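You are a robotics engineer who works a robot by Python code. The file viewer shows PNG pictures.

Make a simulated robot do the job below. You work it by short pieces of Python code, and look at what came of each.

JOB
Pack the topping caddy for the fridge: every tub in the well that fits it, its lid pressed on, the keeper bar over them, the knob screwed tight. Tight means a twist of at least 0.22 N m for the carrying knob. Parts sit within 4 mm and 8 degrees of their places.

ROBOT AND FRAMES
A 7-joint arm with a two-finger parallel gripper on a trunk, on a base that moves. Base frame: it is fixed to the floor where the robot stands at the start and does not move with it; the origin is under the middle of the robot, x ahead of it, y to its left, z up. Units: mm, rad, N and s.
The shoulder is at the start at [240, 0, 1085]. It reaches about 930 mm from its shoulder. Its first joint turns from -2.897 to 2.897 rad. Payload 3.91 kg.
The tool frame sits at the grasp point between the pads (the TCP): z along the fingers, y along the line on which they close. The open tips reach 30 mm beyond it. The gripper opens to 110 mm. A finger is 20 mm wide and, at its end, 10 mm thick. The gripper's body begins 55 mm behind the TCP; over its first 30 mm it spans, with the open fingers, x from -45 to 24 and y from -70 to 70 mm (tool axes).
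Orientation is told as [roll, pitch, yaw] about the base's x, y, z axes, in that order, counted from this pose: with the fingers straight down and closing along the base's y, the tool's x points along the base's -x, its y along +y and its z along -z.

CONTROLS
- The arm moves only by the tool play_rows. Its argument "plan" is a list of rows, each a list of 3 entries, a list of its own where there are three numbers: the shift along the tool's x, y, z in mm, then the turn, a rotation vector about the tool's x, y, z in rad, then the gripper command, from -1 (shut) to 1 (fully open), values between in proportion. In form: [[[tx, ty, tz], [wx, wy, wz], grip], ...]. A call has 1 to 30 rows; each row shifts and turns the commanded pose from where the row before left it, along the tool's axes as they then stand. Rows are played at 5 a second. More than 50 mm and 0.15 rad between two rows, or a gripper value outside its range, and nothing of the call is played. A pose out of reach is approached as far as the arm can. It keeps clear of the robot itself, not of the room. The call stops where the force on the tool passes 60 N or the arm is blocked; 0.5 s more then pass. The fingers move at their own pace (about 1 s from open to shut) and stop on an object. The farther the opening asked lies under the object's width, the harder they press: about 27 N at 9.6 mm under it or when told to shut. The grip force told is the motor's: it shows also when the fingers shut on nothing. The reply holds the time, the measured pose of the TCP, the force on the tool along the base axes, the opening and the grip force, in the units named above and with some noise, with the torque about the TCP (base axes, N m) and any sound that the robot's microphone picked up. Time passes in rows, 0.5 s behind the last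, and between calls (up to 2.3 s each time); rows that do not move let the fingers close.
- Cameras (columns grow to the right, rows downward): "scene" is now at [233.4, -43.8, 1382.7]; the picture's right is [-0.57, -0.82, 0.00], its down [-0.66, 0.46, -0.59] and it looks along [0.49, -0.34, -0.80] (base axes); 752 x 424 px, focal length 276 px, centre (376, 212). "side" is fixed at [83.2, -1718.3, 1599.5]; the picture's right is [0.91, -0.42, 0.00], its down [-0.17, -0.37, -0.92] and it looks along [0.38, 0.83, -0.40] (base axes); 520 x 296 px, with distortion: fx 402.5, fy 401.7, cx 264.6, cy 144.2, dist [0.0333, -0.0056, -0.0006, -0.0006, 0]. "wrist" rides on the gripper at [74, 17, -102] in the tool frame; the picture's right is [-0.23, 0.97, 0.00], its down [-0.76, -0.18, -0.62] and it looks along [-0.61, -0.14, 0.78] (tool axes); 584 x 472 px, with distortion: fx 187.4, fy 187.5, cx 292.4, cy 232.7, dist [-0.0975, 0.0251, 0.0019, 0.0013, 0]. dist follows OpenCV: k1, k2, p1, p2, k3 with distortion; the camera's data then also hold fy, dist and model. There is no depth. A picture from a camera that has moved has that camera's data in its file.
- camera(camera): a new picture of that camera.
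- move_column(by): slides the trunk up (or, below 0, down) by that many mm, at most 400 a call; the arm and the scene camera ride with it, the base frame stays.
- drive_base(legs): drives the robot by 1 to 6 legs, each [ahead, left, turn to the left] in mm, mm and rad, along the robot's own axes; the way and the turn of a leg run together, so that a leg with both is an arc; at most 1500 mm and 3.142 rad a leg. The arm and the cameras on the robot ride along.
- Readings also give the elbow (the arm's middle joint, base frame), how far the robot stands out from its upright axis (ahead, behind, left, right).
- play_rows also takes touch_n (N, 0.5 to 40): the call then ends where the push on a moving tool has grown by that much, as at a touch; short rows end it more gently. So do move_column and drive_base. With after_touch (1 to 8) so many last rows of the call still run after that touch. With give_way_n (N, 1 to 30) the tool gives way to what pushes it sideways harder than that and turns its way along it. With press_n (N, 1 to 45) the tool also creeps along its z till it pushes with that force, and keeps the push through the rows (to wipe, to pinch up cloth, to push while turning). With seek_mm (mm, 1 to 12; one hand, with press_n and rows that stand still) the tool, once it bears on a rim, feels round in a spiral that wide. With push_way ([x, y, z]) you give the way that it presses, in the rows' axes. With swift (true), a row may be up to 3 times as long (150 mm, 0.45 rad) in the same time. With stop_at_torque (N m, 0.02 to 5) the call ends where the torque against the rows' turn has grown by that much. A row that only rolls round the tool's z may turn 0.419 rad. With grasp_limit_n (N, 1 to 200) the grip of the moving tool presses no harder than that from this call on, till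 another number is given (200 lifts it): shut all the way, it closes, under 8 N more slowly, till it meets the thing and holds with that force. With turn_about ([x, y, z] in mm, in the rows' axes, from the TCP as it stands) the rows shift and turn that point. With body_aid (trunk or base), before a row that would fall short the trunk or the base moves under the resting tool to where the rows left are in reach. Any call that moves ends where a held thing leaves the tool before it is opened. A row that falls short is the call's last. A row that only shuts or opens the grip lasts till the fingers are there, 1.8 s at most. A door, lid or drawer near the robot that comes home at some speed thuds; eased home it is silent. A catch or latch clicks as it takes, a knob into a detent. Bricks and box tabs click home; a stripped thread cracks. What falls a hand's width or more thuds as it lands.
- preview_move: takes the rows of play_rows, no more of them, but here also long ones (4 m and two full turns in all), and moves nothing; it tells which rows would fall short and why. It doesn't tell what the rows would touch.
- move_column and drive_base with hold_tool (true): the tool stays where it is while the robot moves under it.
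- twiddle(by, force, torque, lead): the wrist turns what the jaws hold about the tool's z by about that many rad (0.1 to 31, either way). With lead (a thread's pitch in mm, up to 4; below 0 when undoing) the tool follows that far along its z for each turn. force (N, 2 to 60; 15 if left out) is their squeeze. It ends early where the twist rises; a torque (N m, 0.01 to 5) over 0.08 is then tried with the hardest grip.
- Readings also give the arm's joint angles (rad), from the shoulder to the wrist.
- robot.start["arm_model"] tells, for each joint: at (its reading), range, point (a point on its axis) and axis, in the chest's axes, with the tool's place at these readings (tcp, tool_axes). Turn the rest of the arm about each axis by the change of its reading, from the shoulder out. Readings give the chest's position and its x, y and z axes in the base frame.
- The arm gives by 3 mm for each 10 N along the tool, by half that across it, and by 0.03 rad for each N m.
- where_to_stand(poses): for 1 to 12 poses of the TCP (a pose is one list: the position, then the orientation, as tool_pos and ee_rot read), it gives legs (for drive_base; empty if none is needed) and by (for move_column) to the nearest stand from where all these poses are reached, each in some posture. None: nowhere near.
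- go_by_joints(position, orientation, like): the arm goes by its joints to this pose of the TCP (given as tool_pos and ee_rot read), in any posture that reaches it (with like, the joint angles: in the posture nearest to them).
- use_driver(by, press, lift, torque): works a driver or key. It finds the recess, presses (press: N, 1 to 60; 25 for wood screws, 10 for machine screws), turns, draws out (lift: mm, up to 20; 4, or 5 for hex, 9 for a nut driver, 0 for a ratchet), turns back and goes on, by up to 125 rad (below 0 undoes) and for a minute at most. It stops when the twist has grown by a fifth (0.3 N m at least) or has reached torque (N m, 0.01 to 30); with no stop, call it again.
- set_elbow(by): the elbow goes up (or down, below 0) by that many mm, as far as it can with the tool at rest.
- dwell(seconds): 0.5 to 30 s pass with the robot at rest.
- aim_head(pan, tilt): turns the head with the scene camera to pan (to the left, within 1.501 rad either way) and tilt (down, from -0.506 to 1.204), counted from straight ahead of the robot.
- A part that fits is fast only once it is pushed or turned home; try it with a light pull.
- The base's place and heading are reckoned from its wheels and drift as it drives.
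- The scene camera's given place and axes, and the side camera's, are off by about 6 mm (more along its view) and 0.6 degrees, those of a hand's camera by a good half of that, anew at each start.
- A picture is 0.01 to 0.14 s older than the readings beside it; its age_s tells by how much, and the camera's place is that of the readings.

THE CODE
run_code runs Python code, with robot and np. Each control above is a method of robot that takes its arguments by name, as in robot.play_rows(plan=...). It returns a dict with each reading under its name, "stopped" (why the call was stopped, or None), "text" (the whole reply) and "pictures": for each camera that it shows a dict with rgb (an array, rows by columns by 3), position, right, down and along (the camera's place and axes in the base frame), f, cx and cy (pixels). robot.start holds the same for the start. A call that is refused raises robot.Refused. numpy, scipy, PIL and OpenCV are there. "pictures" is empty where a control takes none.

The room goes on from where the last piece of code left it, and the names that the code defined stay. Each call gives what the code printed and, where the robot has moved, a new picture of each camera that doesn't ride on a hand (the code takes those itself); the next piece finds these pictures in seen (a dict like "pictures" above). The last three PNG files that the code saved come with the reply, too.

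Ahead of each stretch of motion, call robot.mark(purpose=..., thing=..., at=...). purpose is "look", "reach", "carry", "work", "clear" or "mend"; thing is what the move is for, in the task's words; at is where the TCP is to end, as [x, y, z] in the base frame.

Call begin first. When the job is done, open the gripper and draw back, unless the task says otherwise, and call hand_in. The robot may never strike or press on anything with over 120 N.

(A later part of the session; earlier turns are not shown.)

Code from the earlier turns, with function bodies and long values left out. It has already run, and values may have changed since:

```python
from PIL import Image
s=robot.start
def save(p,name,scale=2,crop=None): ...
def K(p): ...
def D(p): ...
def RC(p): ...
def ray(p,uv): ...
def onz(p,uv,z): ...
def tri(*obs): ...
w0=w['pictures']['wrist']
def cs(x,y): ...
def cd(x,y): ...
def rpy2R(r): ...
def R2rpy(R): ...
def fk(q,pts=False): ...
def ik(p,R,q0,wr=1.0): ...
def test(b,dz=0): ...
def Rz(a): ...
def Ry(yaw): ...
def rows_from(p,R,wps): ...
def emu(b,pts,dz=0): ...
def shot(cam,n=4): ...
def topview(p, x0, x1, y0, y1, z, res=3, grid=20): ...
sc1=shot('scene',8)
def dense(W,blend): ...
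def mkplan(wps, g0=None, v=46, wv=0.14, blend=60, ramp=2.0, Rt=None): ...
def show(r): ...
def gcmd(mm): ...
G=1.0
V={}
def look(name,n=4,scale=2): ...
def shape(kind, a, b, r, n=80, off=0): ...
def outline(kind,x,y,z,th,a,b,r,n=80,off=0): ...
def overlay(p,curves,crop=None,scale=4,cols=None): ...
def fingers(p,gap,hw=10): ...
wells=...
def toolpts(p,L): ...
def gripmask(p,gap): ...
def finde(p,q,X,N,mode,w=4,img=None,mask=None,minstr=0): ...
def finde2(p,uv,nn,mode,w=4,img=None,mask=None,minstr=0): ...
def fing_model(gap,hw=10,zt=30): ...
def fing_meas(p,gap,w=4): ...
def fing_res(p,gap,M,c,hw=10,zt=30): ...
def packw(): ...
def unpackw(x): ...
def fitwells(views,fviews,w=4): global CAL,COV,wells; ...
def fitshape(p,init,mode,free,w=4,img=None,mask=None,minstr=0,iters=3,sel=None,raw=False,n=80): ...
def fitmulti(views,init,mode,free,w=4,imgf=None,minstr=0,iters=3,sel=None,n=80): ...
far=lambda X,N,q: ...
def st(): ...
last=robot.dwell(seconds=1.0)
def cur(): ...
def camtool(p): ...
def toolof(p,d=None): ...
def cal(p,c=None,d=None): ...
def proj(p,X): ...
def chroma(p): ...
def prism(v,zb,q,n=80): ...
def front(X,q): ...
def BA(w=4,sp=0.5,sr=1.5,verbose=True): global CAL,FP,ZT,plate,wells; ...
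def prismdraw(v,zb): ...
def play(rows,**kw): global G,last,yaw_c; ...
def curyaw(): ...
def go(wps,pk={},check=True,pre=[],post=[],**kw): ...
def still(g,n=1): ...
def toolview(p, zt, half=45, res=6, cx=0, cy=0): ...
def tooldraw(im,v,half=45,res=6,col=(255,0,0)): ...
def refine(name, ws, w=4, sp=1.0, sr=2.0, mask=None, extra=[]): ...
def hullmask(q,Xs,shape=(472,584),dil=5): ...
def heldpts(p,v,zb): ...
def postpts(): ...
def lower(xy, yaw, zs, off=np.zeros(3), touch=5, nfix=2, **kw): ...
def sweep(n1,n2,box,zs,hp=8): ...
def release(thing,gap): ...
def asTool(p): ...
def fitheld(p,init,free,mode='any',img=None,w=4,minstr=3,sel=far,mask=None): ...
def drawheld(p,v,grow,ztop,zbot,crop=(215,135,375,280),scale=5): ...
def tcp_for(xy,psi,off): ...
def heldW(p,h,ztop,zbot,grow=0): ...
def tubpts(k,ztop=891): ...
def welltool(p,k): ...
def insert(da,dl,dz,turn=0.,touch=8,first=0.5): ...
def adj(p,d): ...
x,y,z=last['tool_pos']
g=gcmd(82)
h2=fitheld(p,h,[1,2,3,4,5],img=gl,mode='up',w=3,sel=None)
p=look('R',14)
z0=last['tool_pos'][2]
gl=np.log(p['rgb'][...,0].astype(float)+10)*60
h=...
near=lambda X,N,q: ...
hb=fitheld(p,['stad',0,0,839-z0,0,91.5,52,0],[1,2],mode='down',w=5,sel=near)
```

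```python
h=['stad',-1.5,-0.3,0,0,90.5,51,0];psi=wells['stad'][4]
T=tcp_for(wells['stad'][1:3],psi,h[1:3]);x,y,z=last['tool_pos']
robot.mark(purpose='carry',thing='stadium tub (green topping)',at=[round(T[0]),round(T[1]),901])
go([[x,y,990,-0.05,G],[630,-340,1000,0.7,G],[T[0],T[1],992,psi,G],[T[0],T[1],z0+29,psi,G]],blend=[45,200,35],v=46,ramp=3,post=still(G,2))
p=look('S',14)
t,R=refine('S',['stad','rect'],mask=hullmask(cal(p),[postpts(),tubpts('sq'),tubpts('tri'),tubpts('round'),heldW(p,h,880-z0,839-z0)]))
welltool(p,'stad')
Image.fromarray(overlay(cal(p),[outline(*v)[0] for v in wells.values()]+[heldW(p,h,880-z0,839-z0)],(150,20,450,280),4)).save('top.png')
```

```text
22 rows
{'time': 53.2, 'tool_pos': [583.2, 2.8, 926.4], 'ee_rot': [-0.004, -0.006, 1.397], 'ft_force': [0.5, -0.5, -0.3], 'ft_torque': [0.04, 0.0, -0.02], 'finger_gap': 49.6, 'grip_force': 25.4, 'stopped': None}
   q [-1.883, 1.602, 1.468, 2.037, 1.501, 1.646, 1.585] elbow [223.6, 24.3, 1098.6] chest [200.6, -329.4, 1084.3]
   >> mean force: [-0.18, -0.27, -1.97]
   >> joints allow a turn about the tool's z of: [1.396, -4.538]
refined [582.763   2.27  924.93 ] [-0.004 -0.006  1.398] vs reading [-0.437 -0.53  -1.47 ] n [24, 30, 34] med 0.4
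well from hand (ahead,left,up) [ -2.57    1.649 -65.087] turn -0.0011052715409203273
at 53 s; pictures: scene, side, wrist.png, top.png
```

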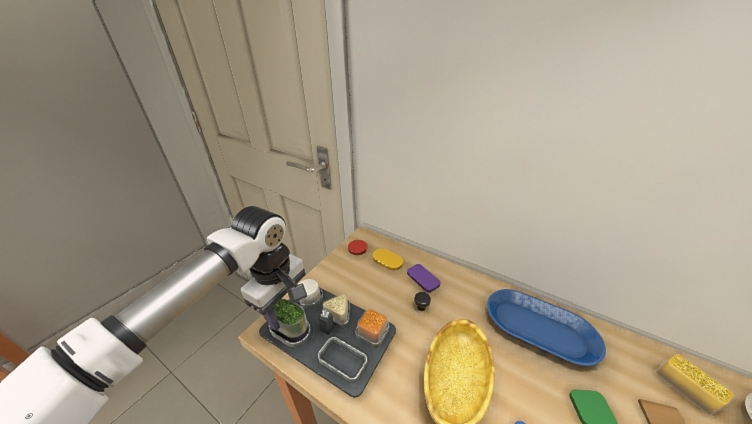

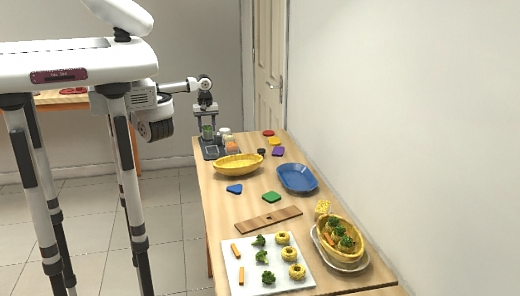

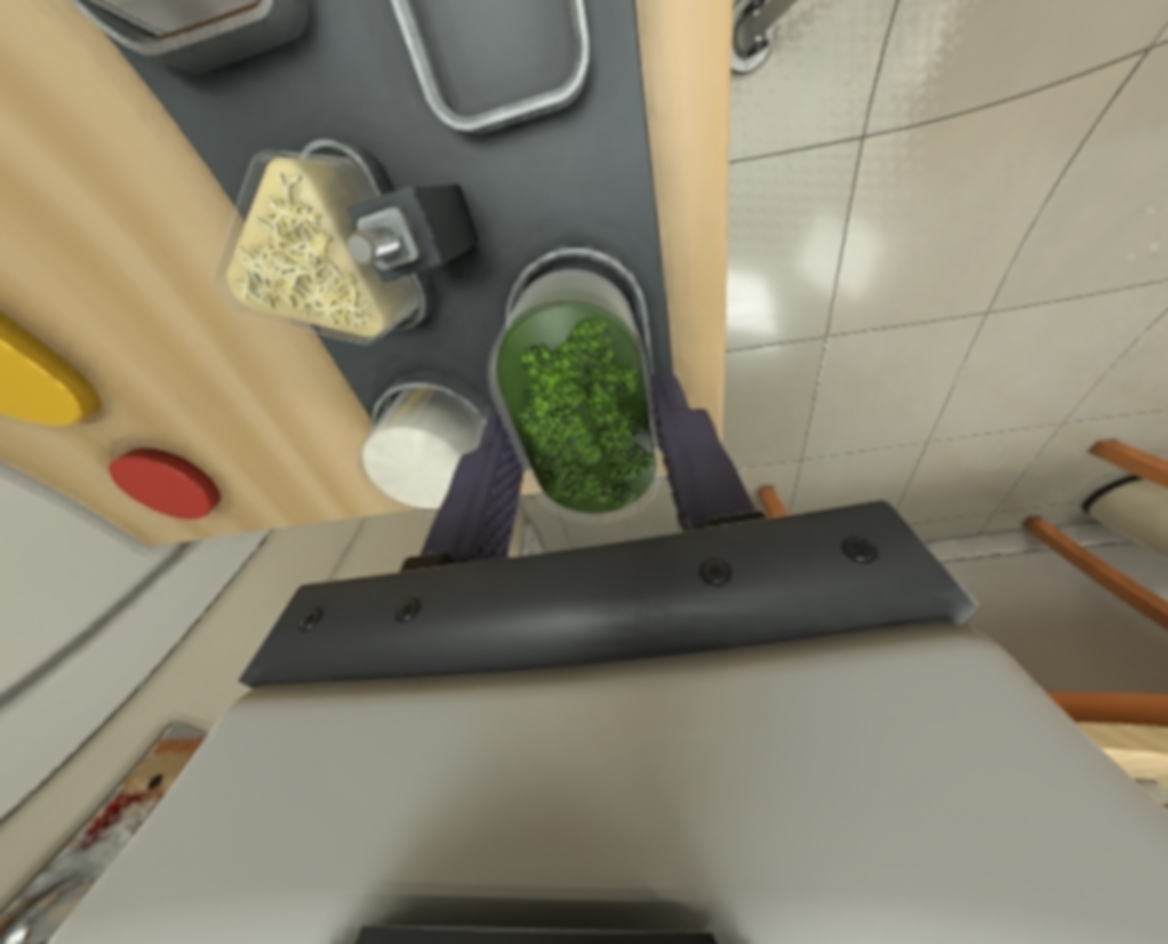

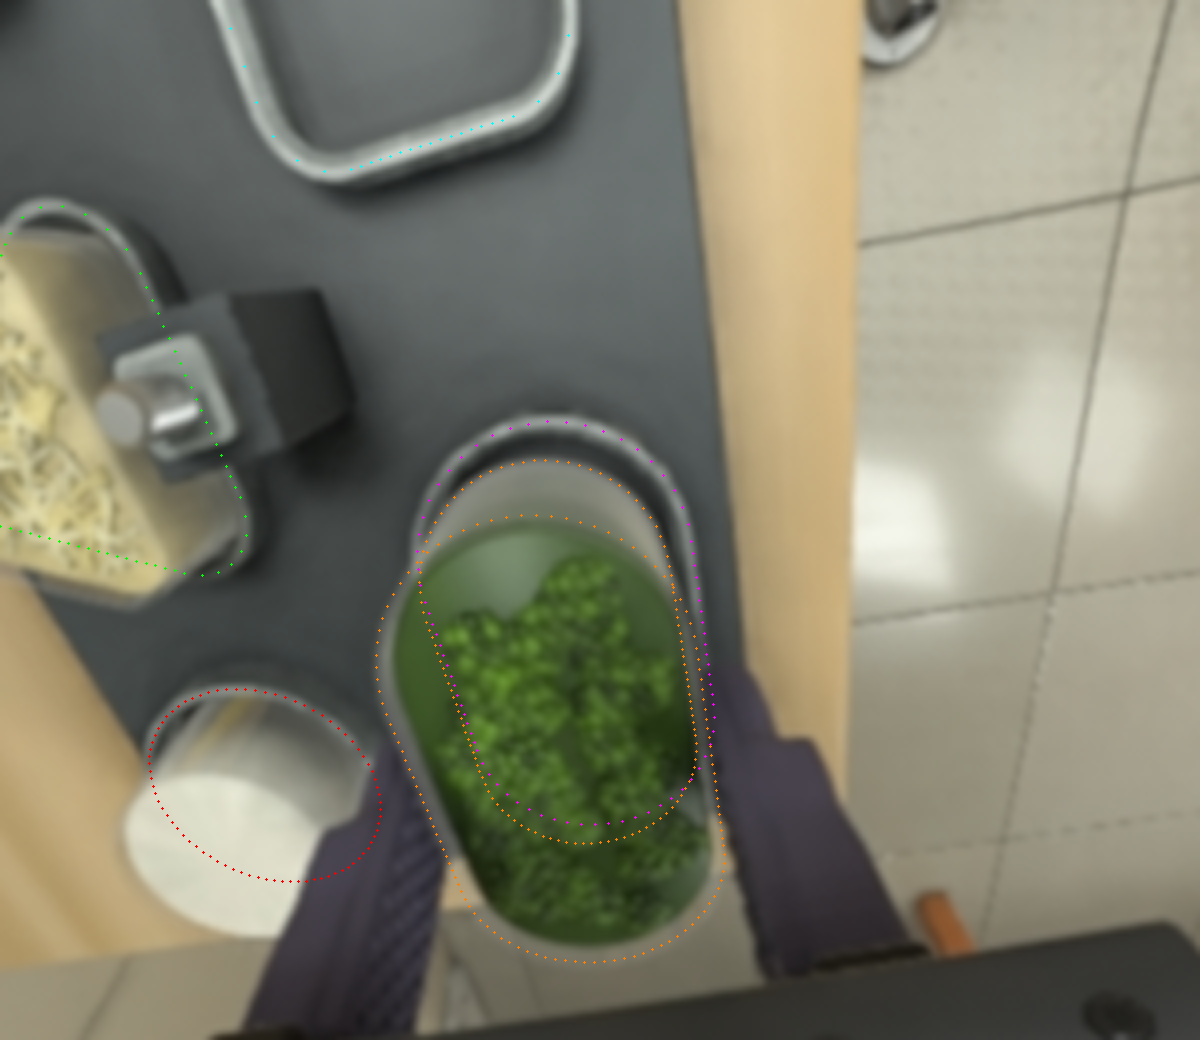

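```python
r=insert(-0.9,1.6,[3,2.5,2.5,2.5,3,3,2,1.5,1.5,1.5,1.5,1.5,1.5,1.5],first=1.5)
p=look('T',12)
t,R=refine('T',['stad','rect'],mask=hullmask(cal(p),[postpts(),tubpts('sq'),tubpts('tri'),tubpts('round'),heldW(p,h,880-z0,839-z0)]));welltool(p,'stad')
```

```text
{'time': 56.7, 'tool_pos': [581.6, 1.2, 900.1], 'ee_rot': [0.0, 0.001, 1.401], 'ft_force': [-0.2, -0.6, 1.1], 'ft_torque': [0.05, 0.02, -0.01], 'finger_gap': 49.6, 'grip_force': 25.5, 'stopped': "stopped in row 15: the force on the tool changed by as much as was asked; the commanded pose now lies on the row's line, as far along as the tool got"}
   q [-1.89, 1.574, 1.515, 2.047, 1.541, 1.616, 1.585] elbow [219.5, 23.2, 1089.6] chest [200.5, -329.4, 1084.2]
   >> joints allow a turn about the tool's z of: [1.396, -4.538]
   >> stopped in row 15: the force on the tool changed by as much as was asked; the commanded pose now lies on the row's line, as far along as the tool got
refined [581.424   0.971 900.216] [-0.002 -0.     1.401] vs reading [-0.176 -0.229  0.116] n [9, 28, 27] med 0.48
well from hand (ahead,left,up) [ -0.66    0.375 -40.394] turn -0.0038572083395043144
at 57 s; pictures: scene, side, wrist.png
```

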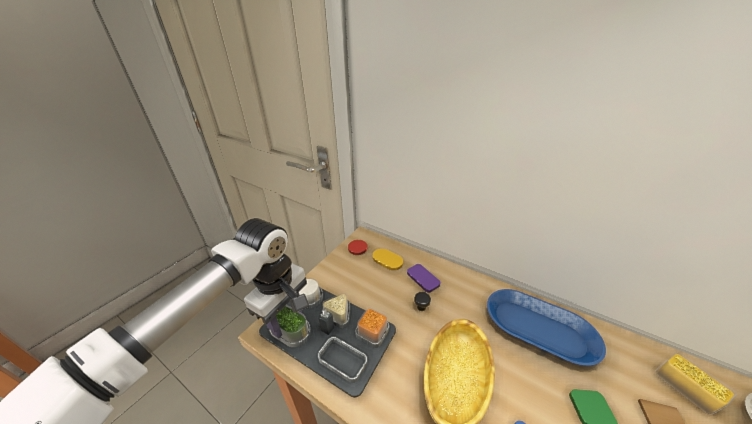

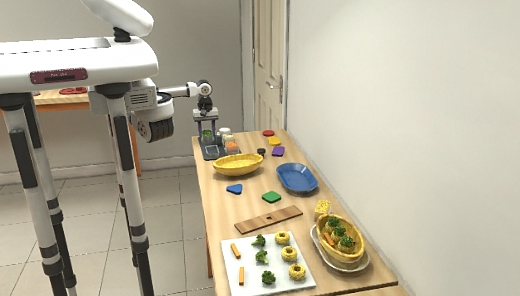

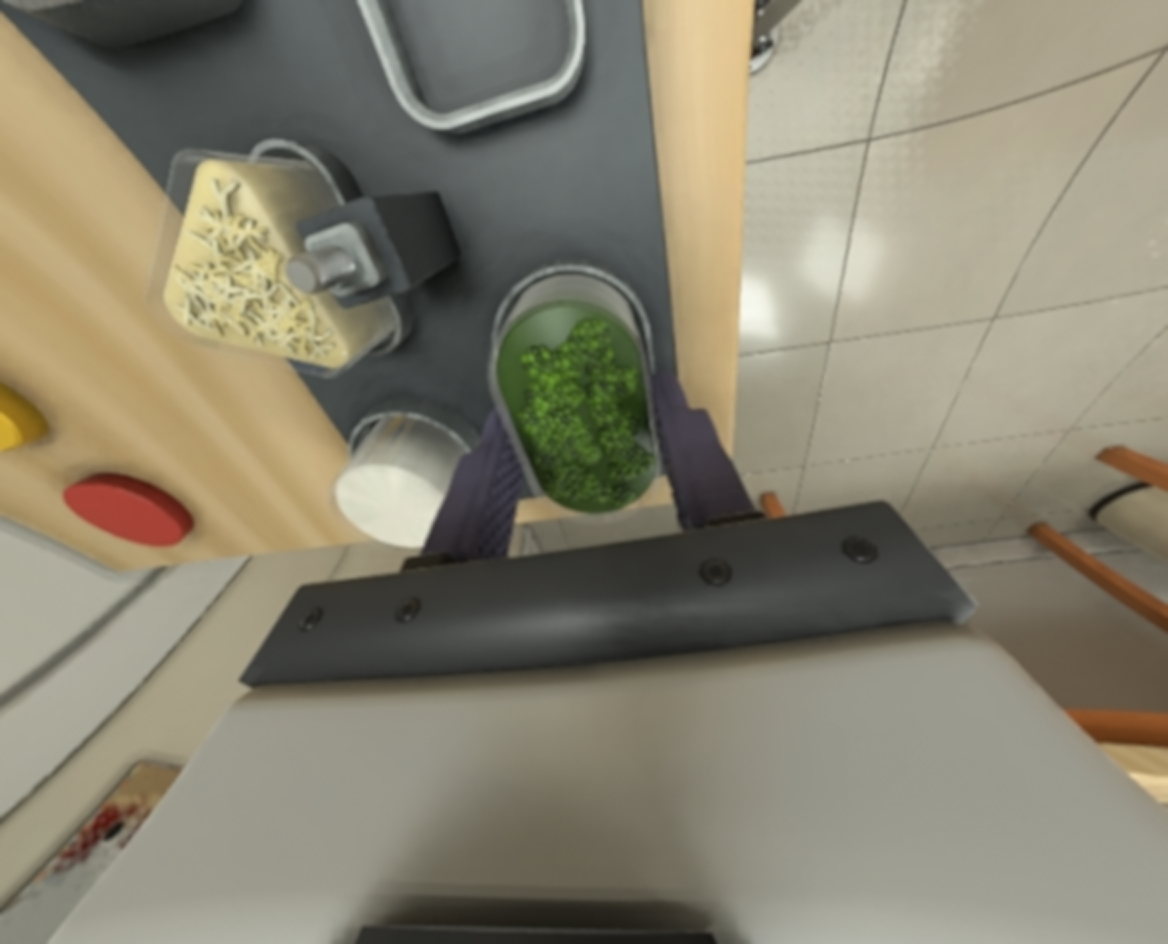

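```python
w0['tool']=(np.array(s['tool_pos']),rpy2R(s['ee_rot']));w0['gap']=110;W0=cal(w0)
save(w0,'wrist2.png',6,(220,180,400,240))
save(V['M'],'top2.png',4,(40,0,260,290))
M_=cal(V['M'])
e=onz(M_,np.array([(185,0),(290,235),(385,510)])/2,839);print('table back edge',e,e[:,:2]@[0.977,-0.215])
print('S2 edge',np.array([[841,-722],[815,-838]])@[0.977,-0.215])
for v in(212,214,216,218): X=onz(W0,(300,v),0);print(v,X,X[:2]@[0.977,-0.215])
# door frame edge, a vertical on the wall
save(sc1,'scene.png',5,(310,120,420,260))
```

```text
table back edge [[ 889.081 -480.352  839.   ]
 [ 899.58  -429.658  839.   ]
 [ 934.902 -293.182  839.   ]] [971.908 971.267 976.434]
S2 edge [976.887 976.425]
212 [ 884.012 -488.127    0.   ] 968.6266764505973
214 [ 902.847 -491.983    0.   ] 987.857908194205
216 [ 921.967 -495.897    0.   ] 1007.3794005345632
218 [ 941.379 -499.87     0.   ] 1027.1991020410687
at 57 s; pictures: wrist2.png, top2.png, scene.png
```

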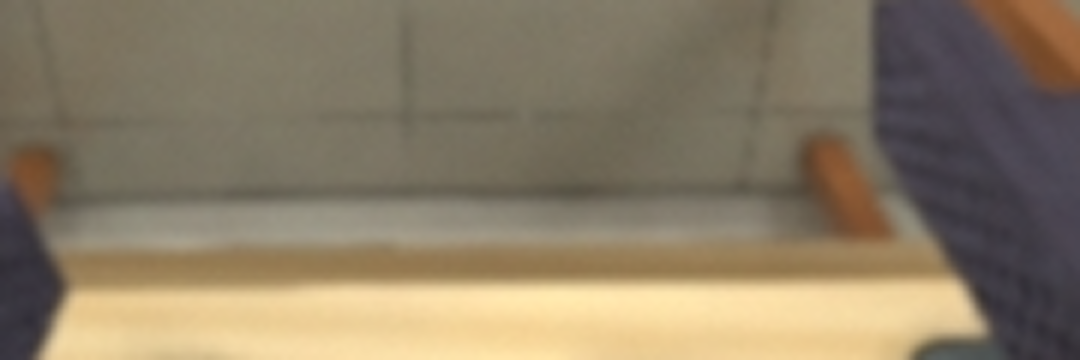

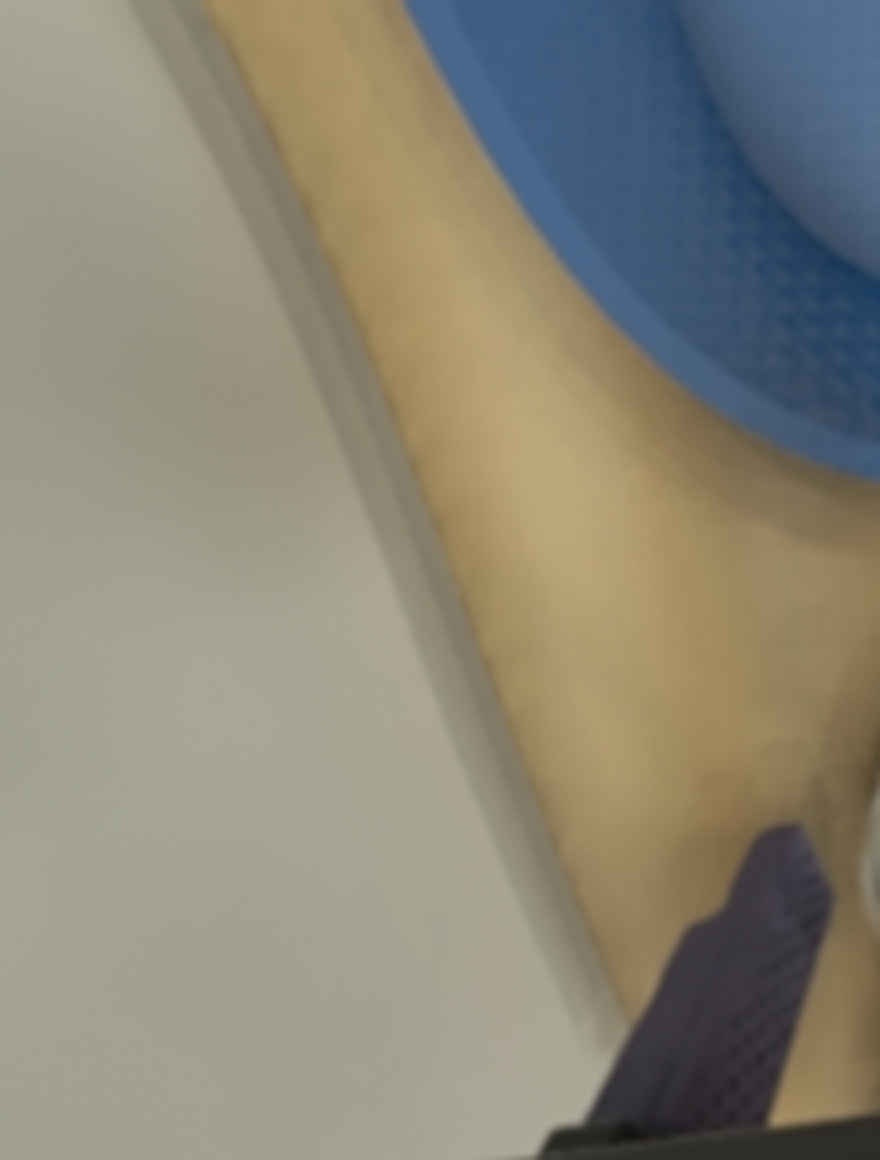

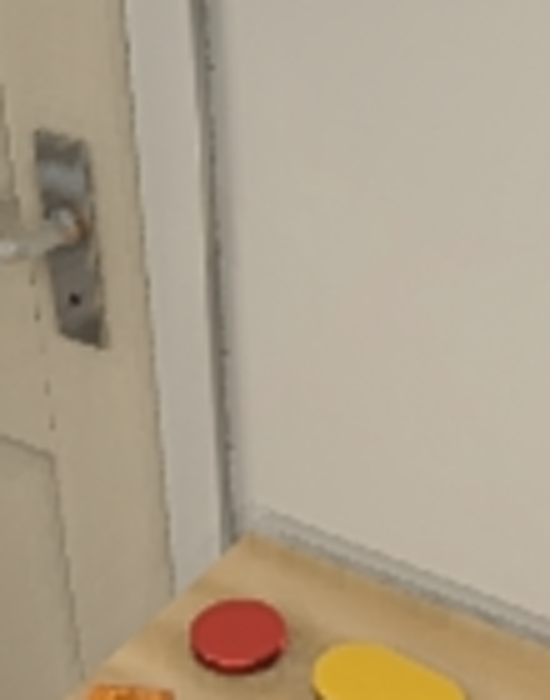

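```python
release('stadium tub (green topping)',62)
x,y,z=last['tool_pos']
robot.mark(purpose='reach',thing='oblong tub (corn)',at=[737,-770,893])
g=gcmd(70)
go([[x,y,985,1.40,G],[650,-350,1000,1.1,g],[735,-768,985,0.84,g],[736,-770,942,0.84,g]],blend=[40,200,45],v=48,ramp=2.5,post=still(g,2))
p=look('U',12)
z0=last['tool_pos'][2]
Image.fromarray(topview(cal(p),660,820,-850,-690,878,5,10)).save('top.png')
```

```text
{'time': 57.4, 'tool_pos': [581.6, 1.3, 900.1], 'ee_rot': [0.0, 0.001, 1.401], 'ft_force': [-0.1, 1.1, -0.4], 'ft_torque': [0.02, 0.01, 0.01], 'finger_gap': 62.4, 'grip_force': 0.0, 'stopped': None}
   q [-1.89, 1.574, 1.515, 2.047, 1.541, 1.616, 1.585] elbow [219.5, 23.2, 1089.6] chest [200.5, -329.4, 1084.3]
   >> mean force: [0.07, 0.11, 0.19]
   >> joints allow a turn about the tool's z of: [1.396, -4.538]
23 rows
{'time': 62.1, 'tool_pos': [732.1, -771.6, 939.1], 'ee_rot': [0.002, -0.004, 0.833], 'ft_force': [-0.4, -0.1, 1.4], 'ft_torque': [-0.01, 0.03, 0.02], 'finger_gap': 69.4, 'grip_force': 0.1, 'stopped': None}
   q [0.164, 1.773, 1.686, 1.267, 1.346, 1.527, 0.892] elbow [642.5, -422.1, 1150.6] chest [200.5, -329.4, 1084.3]
   >> mean force: [-0.46, 0.18, -0.08]
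   >> joints allow a turn about the tool's z of: [2.094, -4.014]
at 62 s; pictures: scene, side, wrist.png, top.png
```

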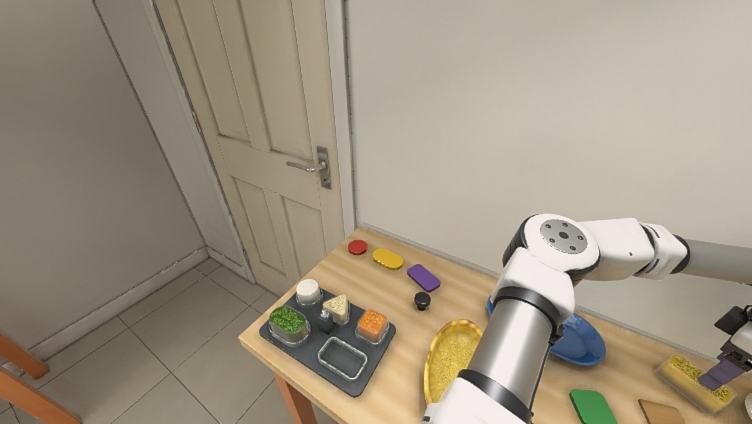

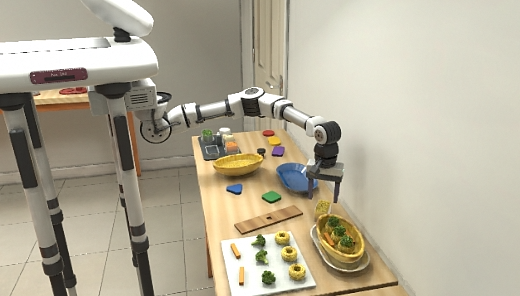

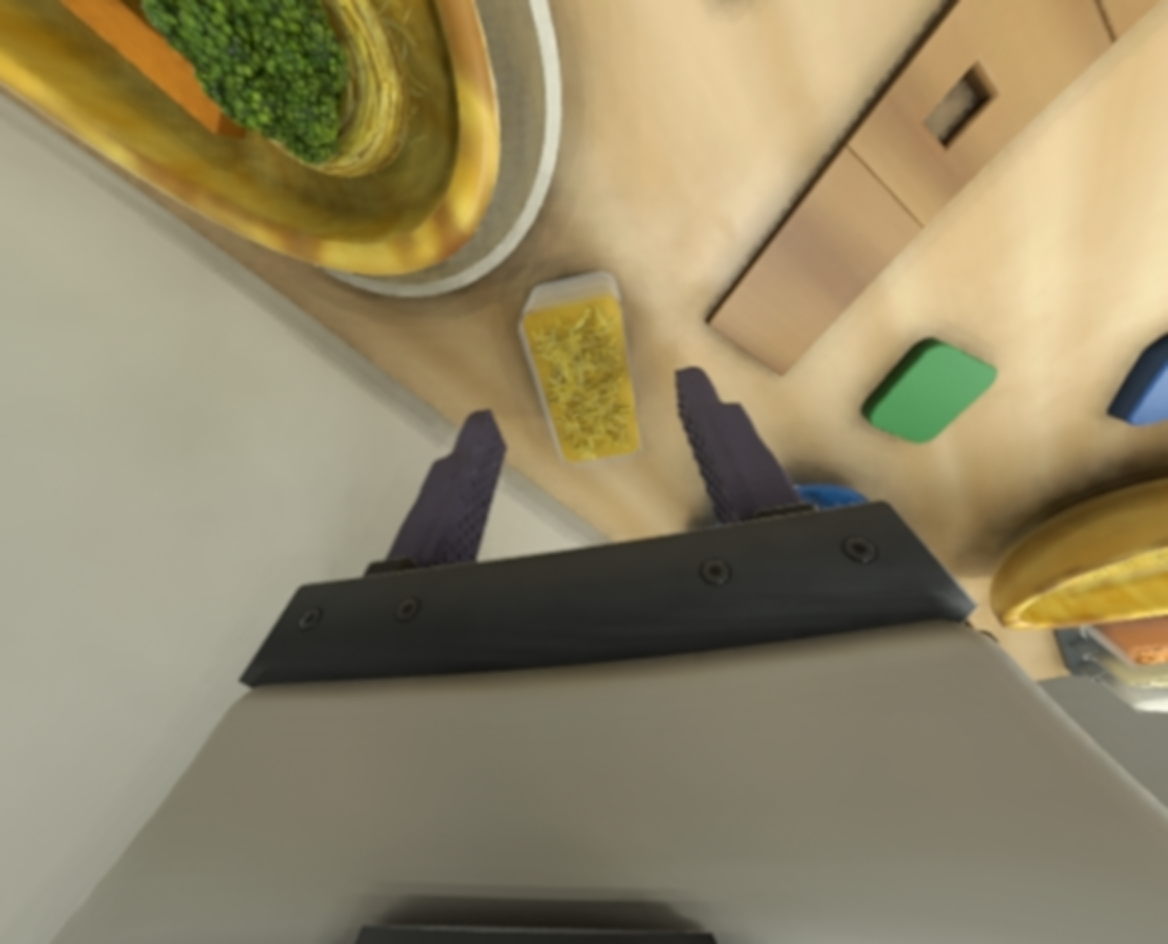

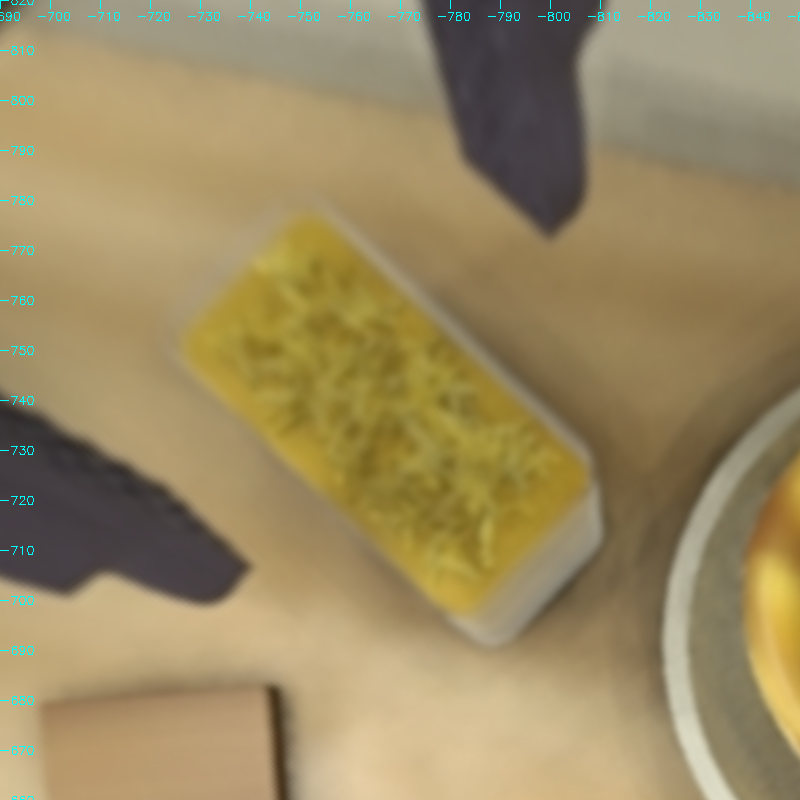

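```python
bl=lambda p: np.log(p['rgb'][...,2].astype(float)+10)*60-np.log(p['rgb'][...,0].astype(float)+10)*60
cf=fitmulti(['U'],['rect',737,-767,877,0.825,80,39,6],'up',[1,2,4,5,6],w=4,imgf=bl,minstr=2)
cb=fitmulti(['U'],['rect',cf[1],cf[2],839,cf[4],85,44.5,8],'down',[1,2],w=4,minstr=2,sel=near)
Image.fromarray(overlay(cal(p),[outline(*cf)[0]]+prismdraw(cf[:3]+[880,cf[4],85,44.5,8],839),(235,115,345,245),6)).save('top.png')
```

```text
rect [ 737.818 -766.533  877.       0.814   78.965   39.798    6.   ] rms 0.31 [80]
rect [ 737.974 -766.914  839.       0.814   85.      44.5      8.   ] rms 0.05 [20]
at 62 s; pictures: top.png
```

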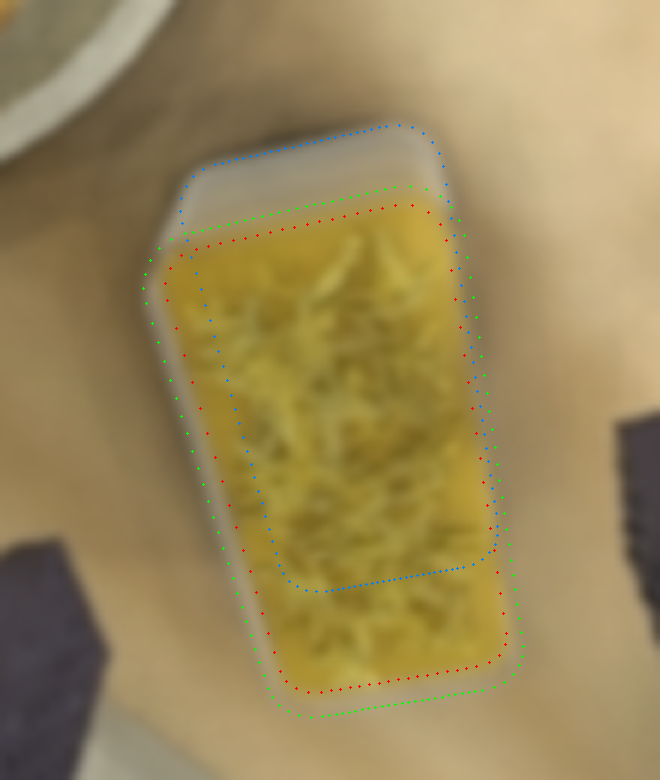

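```python
go([[735.8,-768.9,893,0.814,gcmd(62)]],v=18,post=still(gcmd(62))+still(gcmd(33)))
p=look('W',14);z0=last['tool_pos'][2]
h=fitheld(p,['rect',3,0,877-z0,0,79,39.8,6],[1,2,4],img=bl(p),mode='up',w=4,sel=None,minstr=2)
hb=fitheld(p,['rect',3,0,839-z0,0,85,44.5,8],[1,2],mode='down',w=4,sel=near)
Image.fromarray(drawheld(p,hb,0,880-z0,839-z0,(205,105,385,280),4)).save('top.png')
```

```text
7 rows
{'time': 64.2, 'tool_pos': [734.4, -769.1, 894.9], 'ee_rot': [-0.002, -0.004, 0.819], 'ft_force': [-0.5, -1.1, -0.4], 'ft_torque': [-0.03, -0.04, 0.01], 'finger_gap': 43.5, 'grip_force': 26.2, 'stopped': None}
   q [0.159, 1.716, 1.726, 1.279, 1.391, 1.466, 0.904] elbow [645.9, -419.9, 1129.4] chest [200.5, -329.4, 1084.3]
   >> mean force: [0.08, -0.11, 0.12]
   >> joints allow a turn about the tool's z of: [2.094, -4.014]
in hand (ahead,left,up,turn..) [  3.916  -0.308 -17.9    -0.002  79.     39.8     6.   ] 0.43 79
in hand (ahead,left,up,turn..) [  2.814  -0.261 -55.9     0.     85.     44.5     8.   ] 0.05 20
at 64 s; pictures: scene, side, wrist.png, top.png
```

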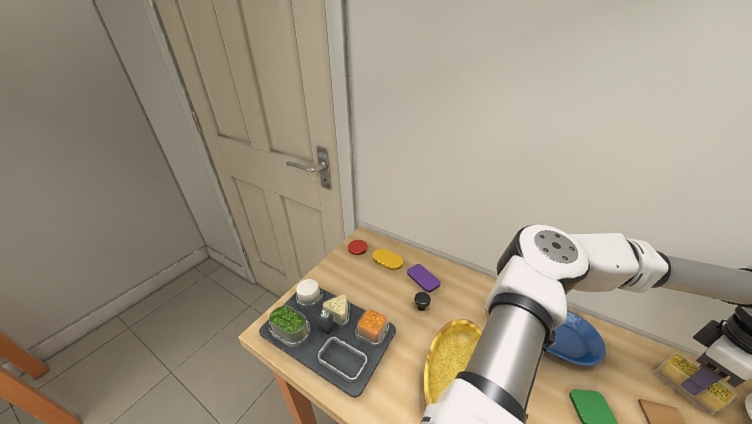

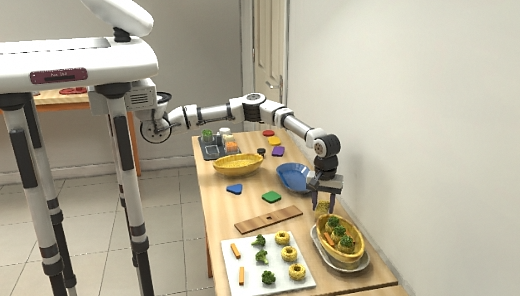

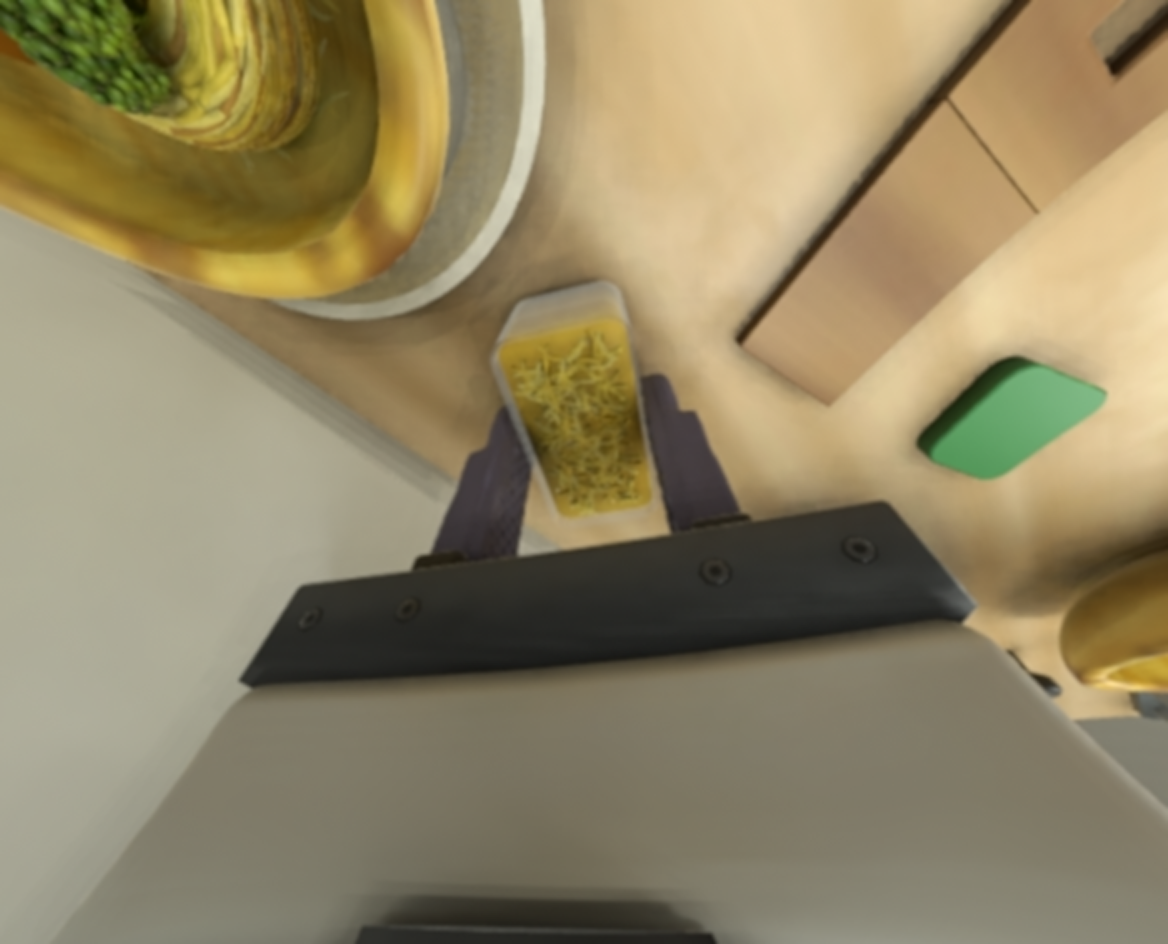

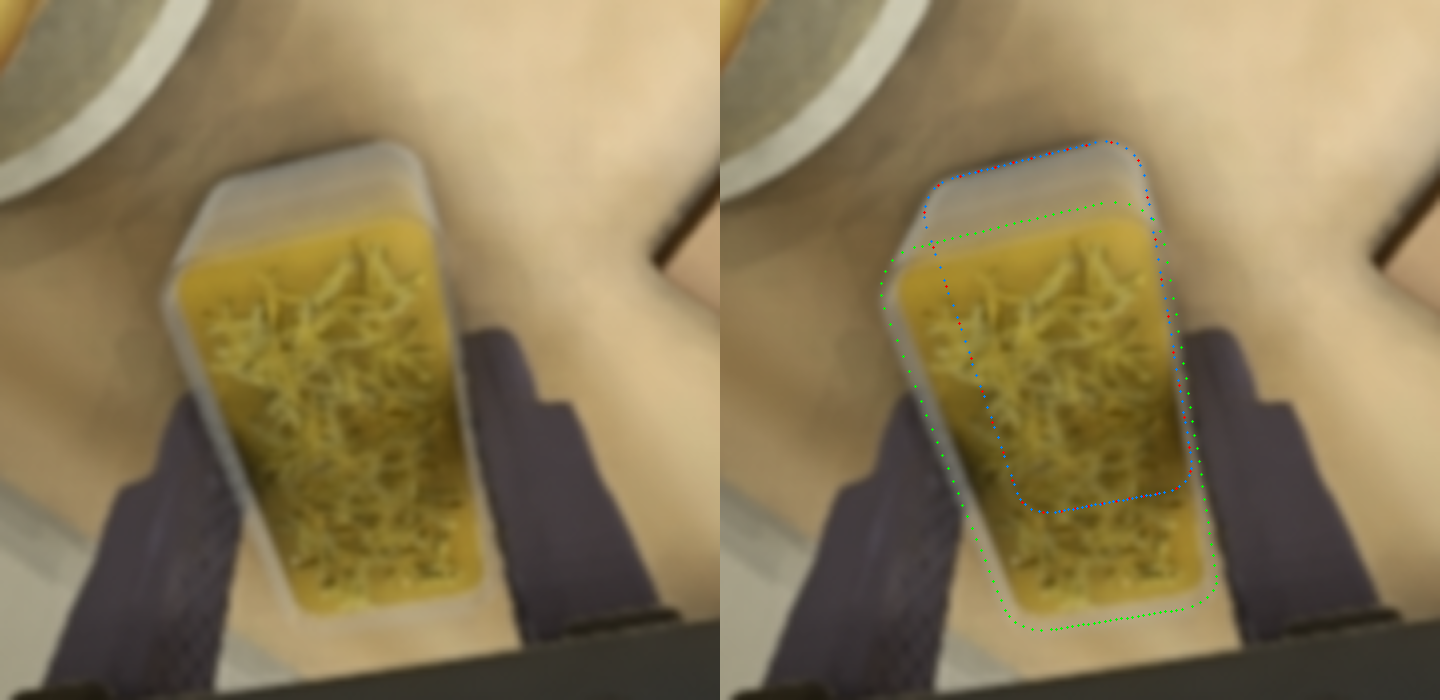

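```python
h=['rect',3.0,-0.3,0,0,85,45,8];psi=wells['rect'][4]
T=tcp_for(wells['rect'][1:3],psi,h[1:3]);x,y,z=last['tool_pos']
robot.mark(purpose='carry',thing='oblong tub (corn)',at=[round(T[0]),round(T[1]),902])
go([[x-2,y,985,0.82,G],[645,-400,995,1.15,G],[T[0],T[1],988,psi,G],[T[0],T[1],z0+28,psi,G]],blend=[45,200,35],v=46,ramp=3,post=still(G,2))
p=look('X',14)
t,R=refine('X',['rect','sq'],mask=hullmask(cal(p),[postpts(),tubpts('sq'),tubpts('tri'),tubpts('round'),tubpts('stad'),heldW(p,h,880-z0,839-z0)]))
welltool(p,'rect')
Image.fromarray(overlay(cal(p),[outline(*v)[0] for v in wells.values()]+[heldW(p,h,880-z0,839-z0)],(130,60,430,290),4)).save('top.png')
```

```text
22 rows
{'time': 68.8, 'tool_pos': [559.8, -142.3, 919.3], 'ee_rot': [-0.001, 0.001, 1.39], 'ft_force': [-1.5, -0.6, -1.4], 'ft_torque': [-0.03, -0.02, 0.02], 'finger_gap': 43.5, 'grip_force': 26.4, 'stopped': None}
   q [-1.834, 1.632, 1.464, 2.41, 1.452, 1.597, 1.168] elbow [240.6, 25.6, 1112.4] chest [200.6, -329.4, 1084.9]
   >> mean force: [0.17, 0.03, -1.8]
   >> joints allow a turn about the tool's z of: [1.745, -4.014]
refined [ 560.332 -142.466  919.629] [-0.001 -0.001  1.392] vs reading [ 0.532 -0.166  0.329] n [23, 16, 73] med 0.17
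well from hand (ahead,left,up) [  4.065   1.383 -59.808] turn 0.00516825226429285
at 69 s; pictures: scene, side, wrist.png, top.png
```

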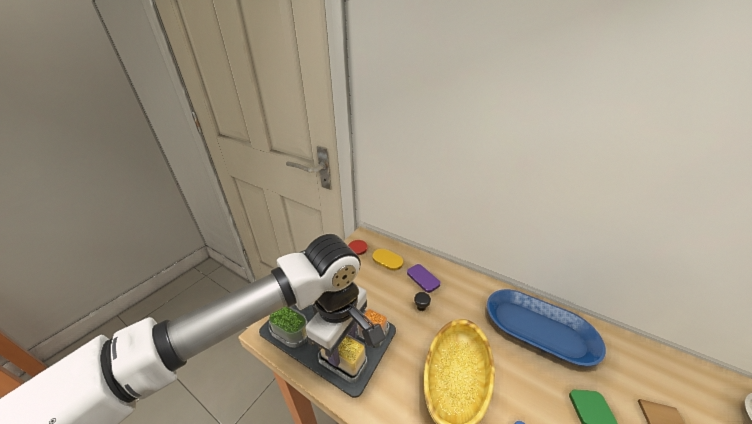

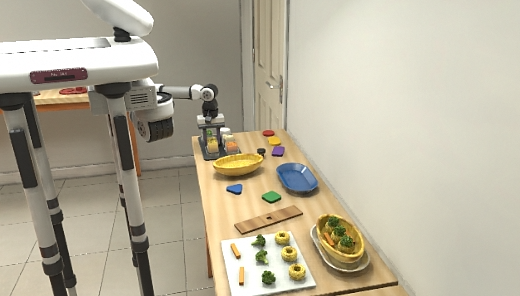

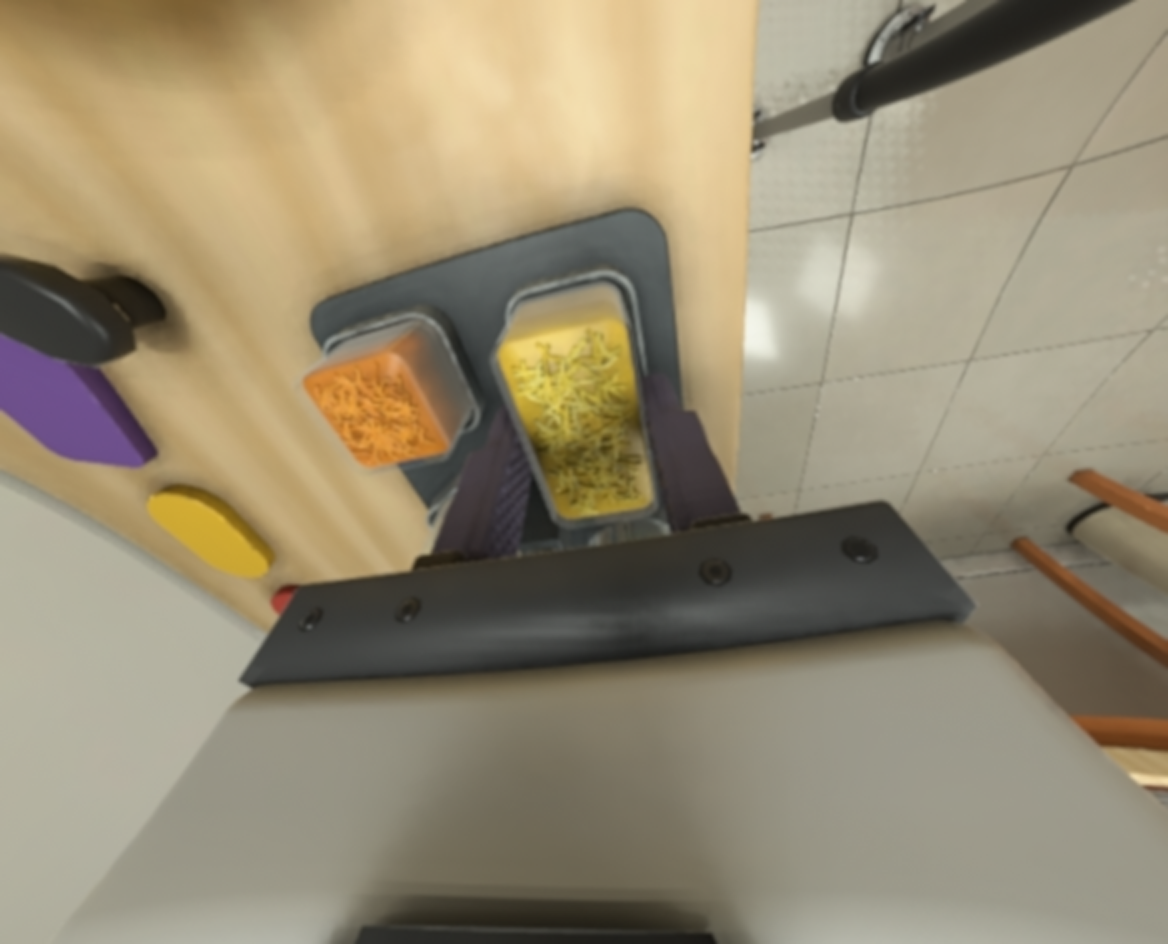

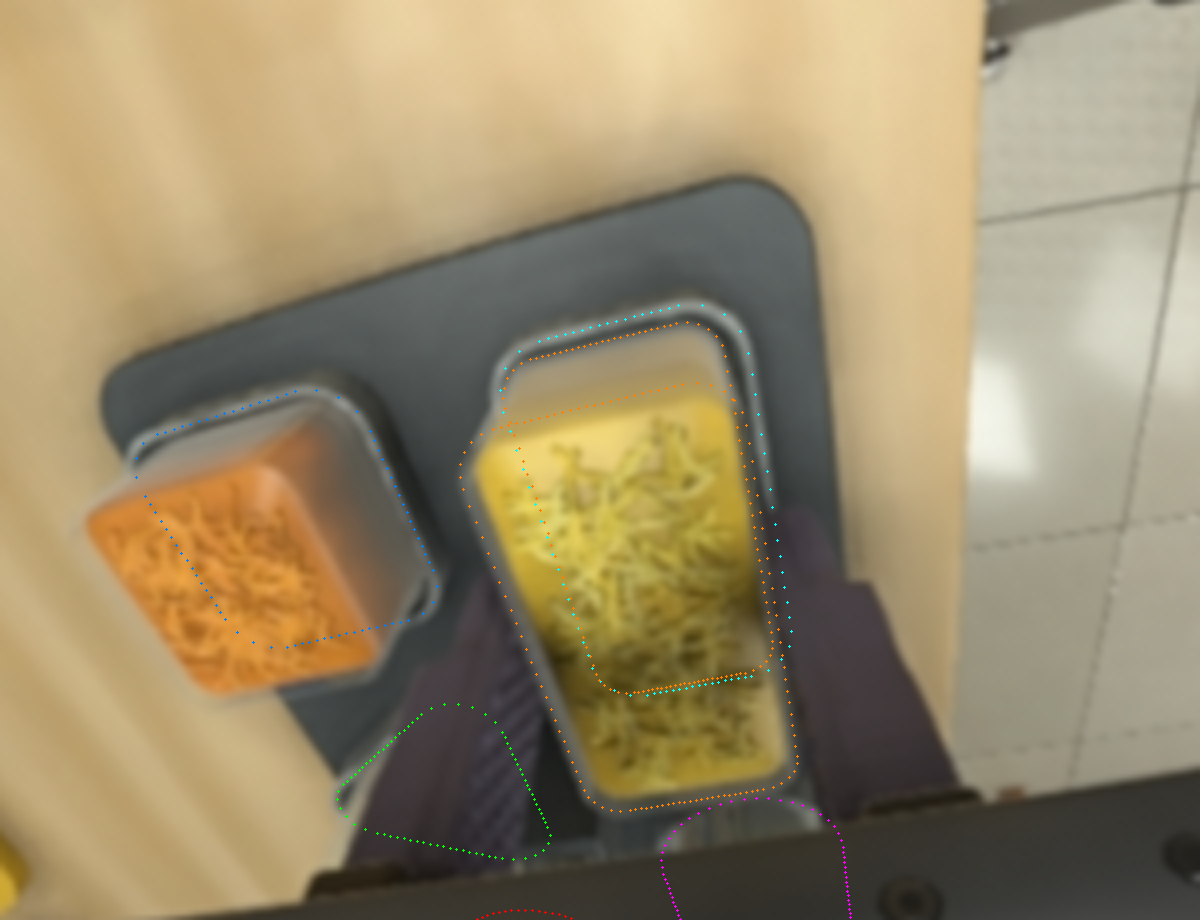

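```python
r=insert(0.4,1.4,[1.5,2,3,3,2.5,2,1.5,1.5,1.5,1.5,1.5,1.5],turn=0.003,first=0.4)
p=look('Y',12)
t,R=refine('Y',['rect','sq'],mask=hullmask(cal(p),[postpts(),tubpts('sq'),tubpts('tri'),tubpts('round'),tubpts('stad'),heldW(p,h,880-z0,839-z0)]));welltool(p,'rect')
```

```text
{'time': 71.9, 'tool_pos': [561.0, -139.1, 902.2], 'ee_rot': [-0.001, -0.002, 1.398], 'ft_force': [-0.4, 0.3, 1.3], 'ft_torque': [0.04, -0.03, 0.01], 'finger_gap': 43.5, 'grip_force': 27.3, 'stopped': "stopped in row 13: the force on the tool changed by as much as was asked; the commanded pose now lies on the row's line, as far along as the tool got"}
   q [-1.838, 1.614, 1.515, 2.41, 1.501, 1.576, 1.168] elbow [239.8, 26.0, 1101.7] chest [200.4, -329.4, 1084.8]
   >> joints allow a turn about the tool's z of: [1.745, -4.189]
   >> stopped in row 13: the force on the tool changed by as much as was asked; the commanded pose now lies on the row's line, as far along as the tool got
refined [ 560.775 -139.581  902.332] [-0.002 -0.003  1.4  ] vs reading [-0.225 -0.481  0.132] n [22, 11, 72] med 0.15
well from hand (ahead,left,up) [  1.057   1.312 -42.512] turn -0.003055440919838892
at 72 s; pictures: scene, side, wrist.png
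```

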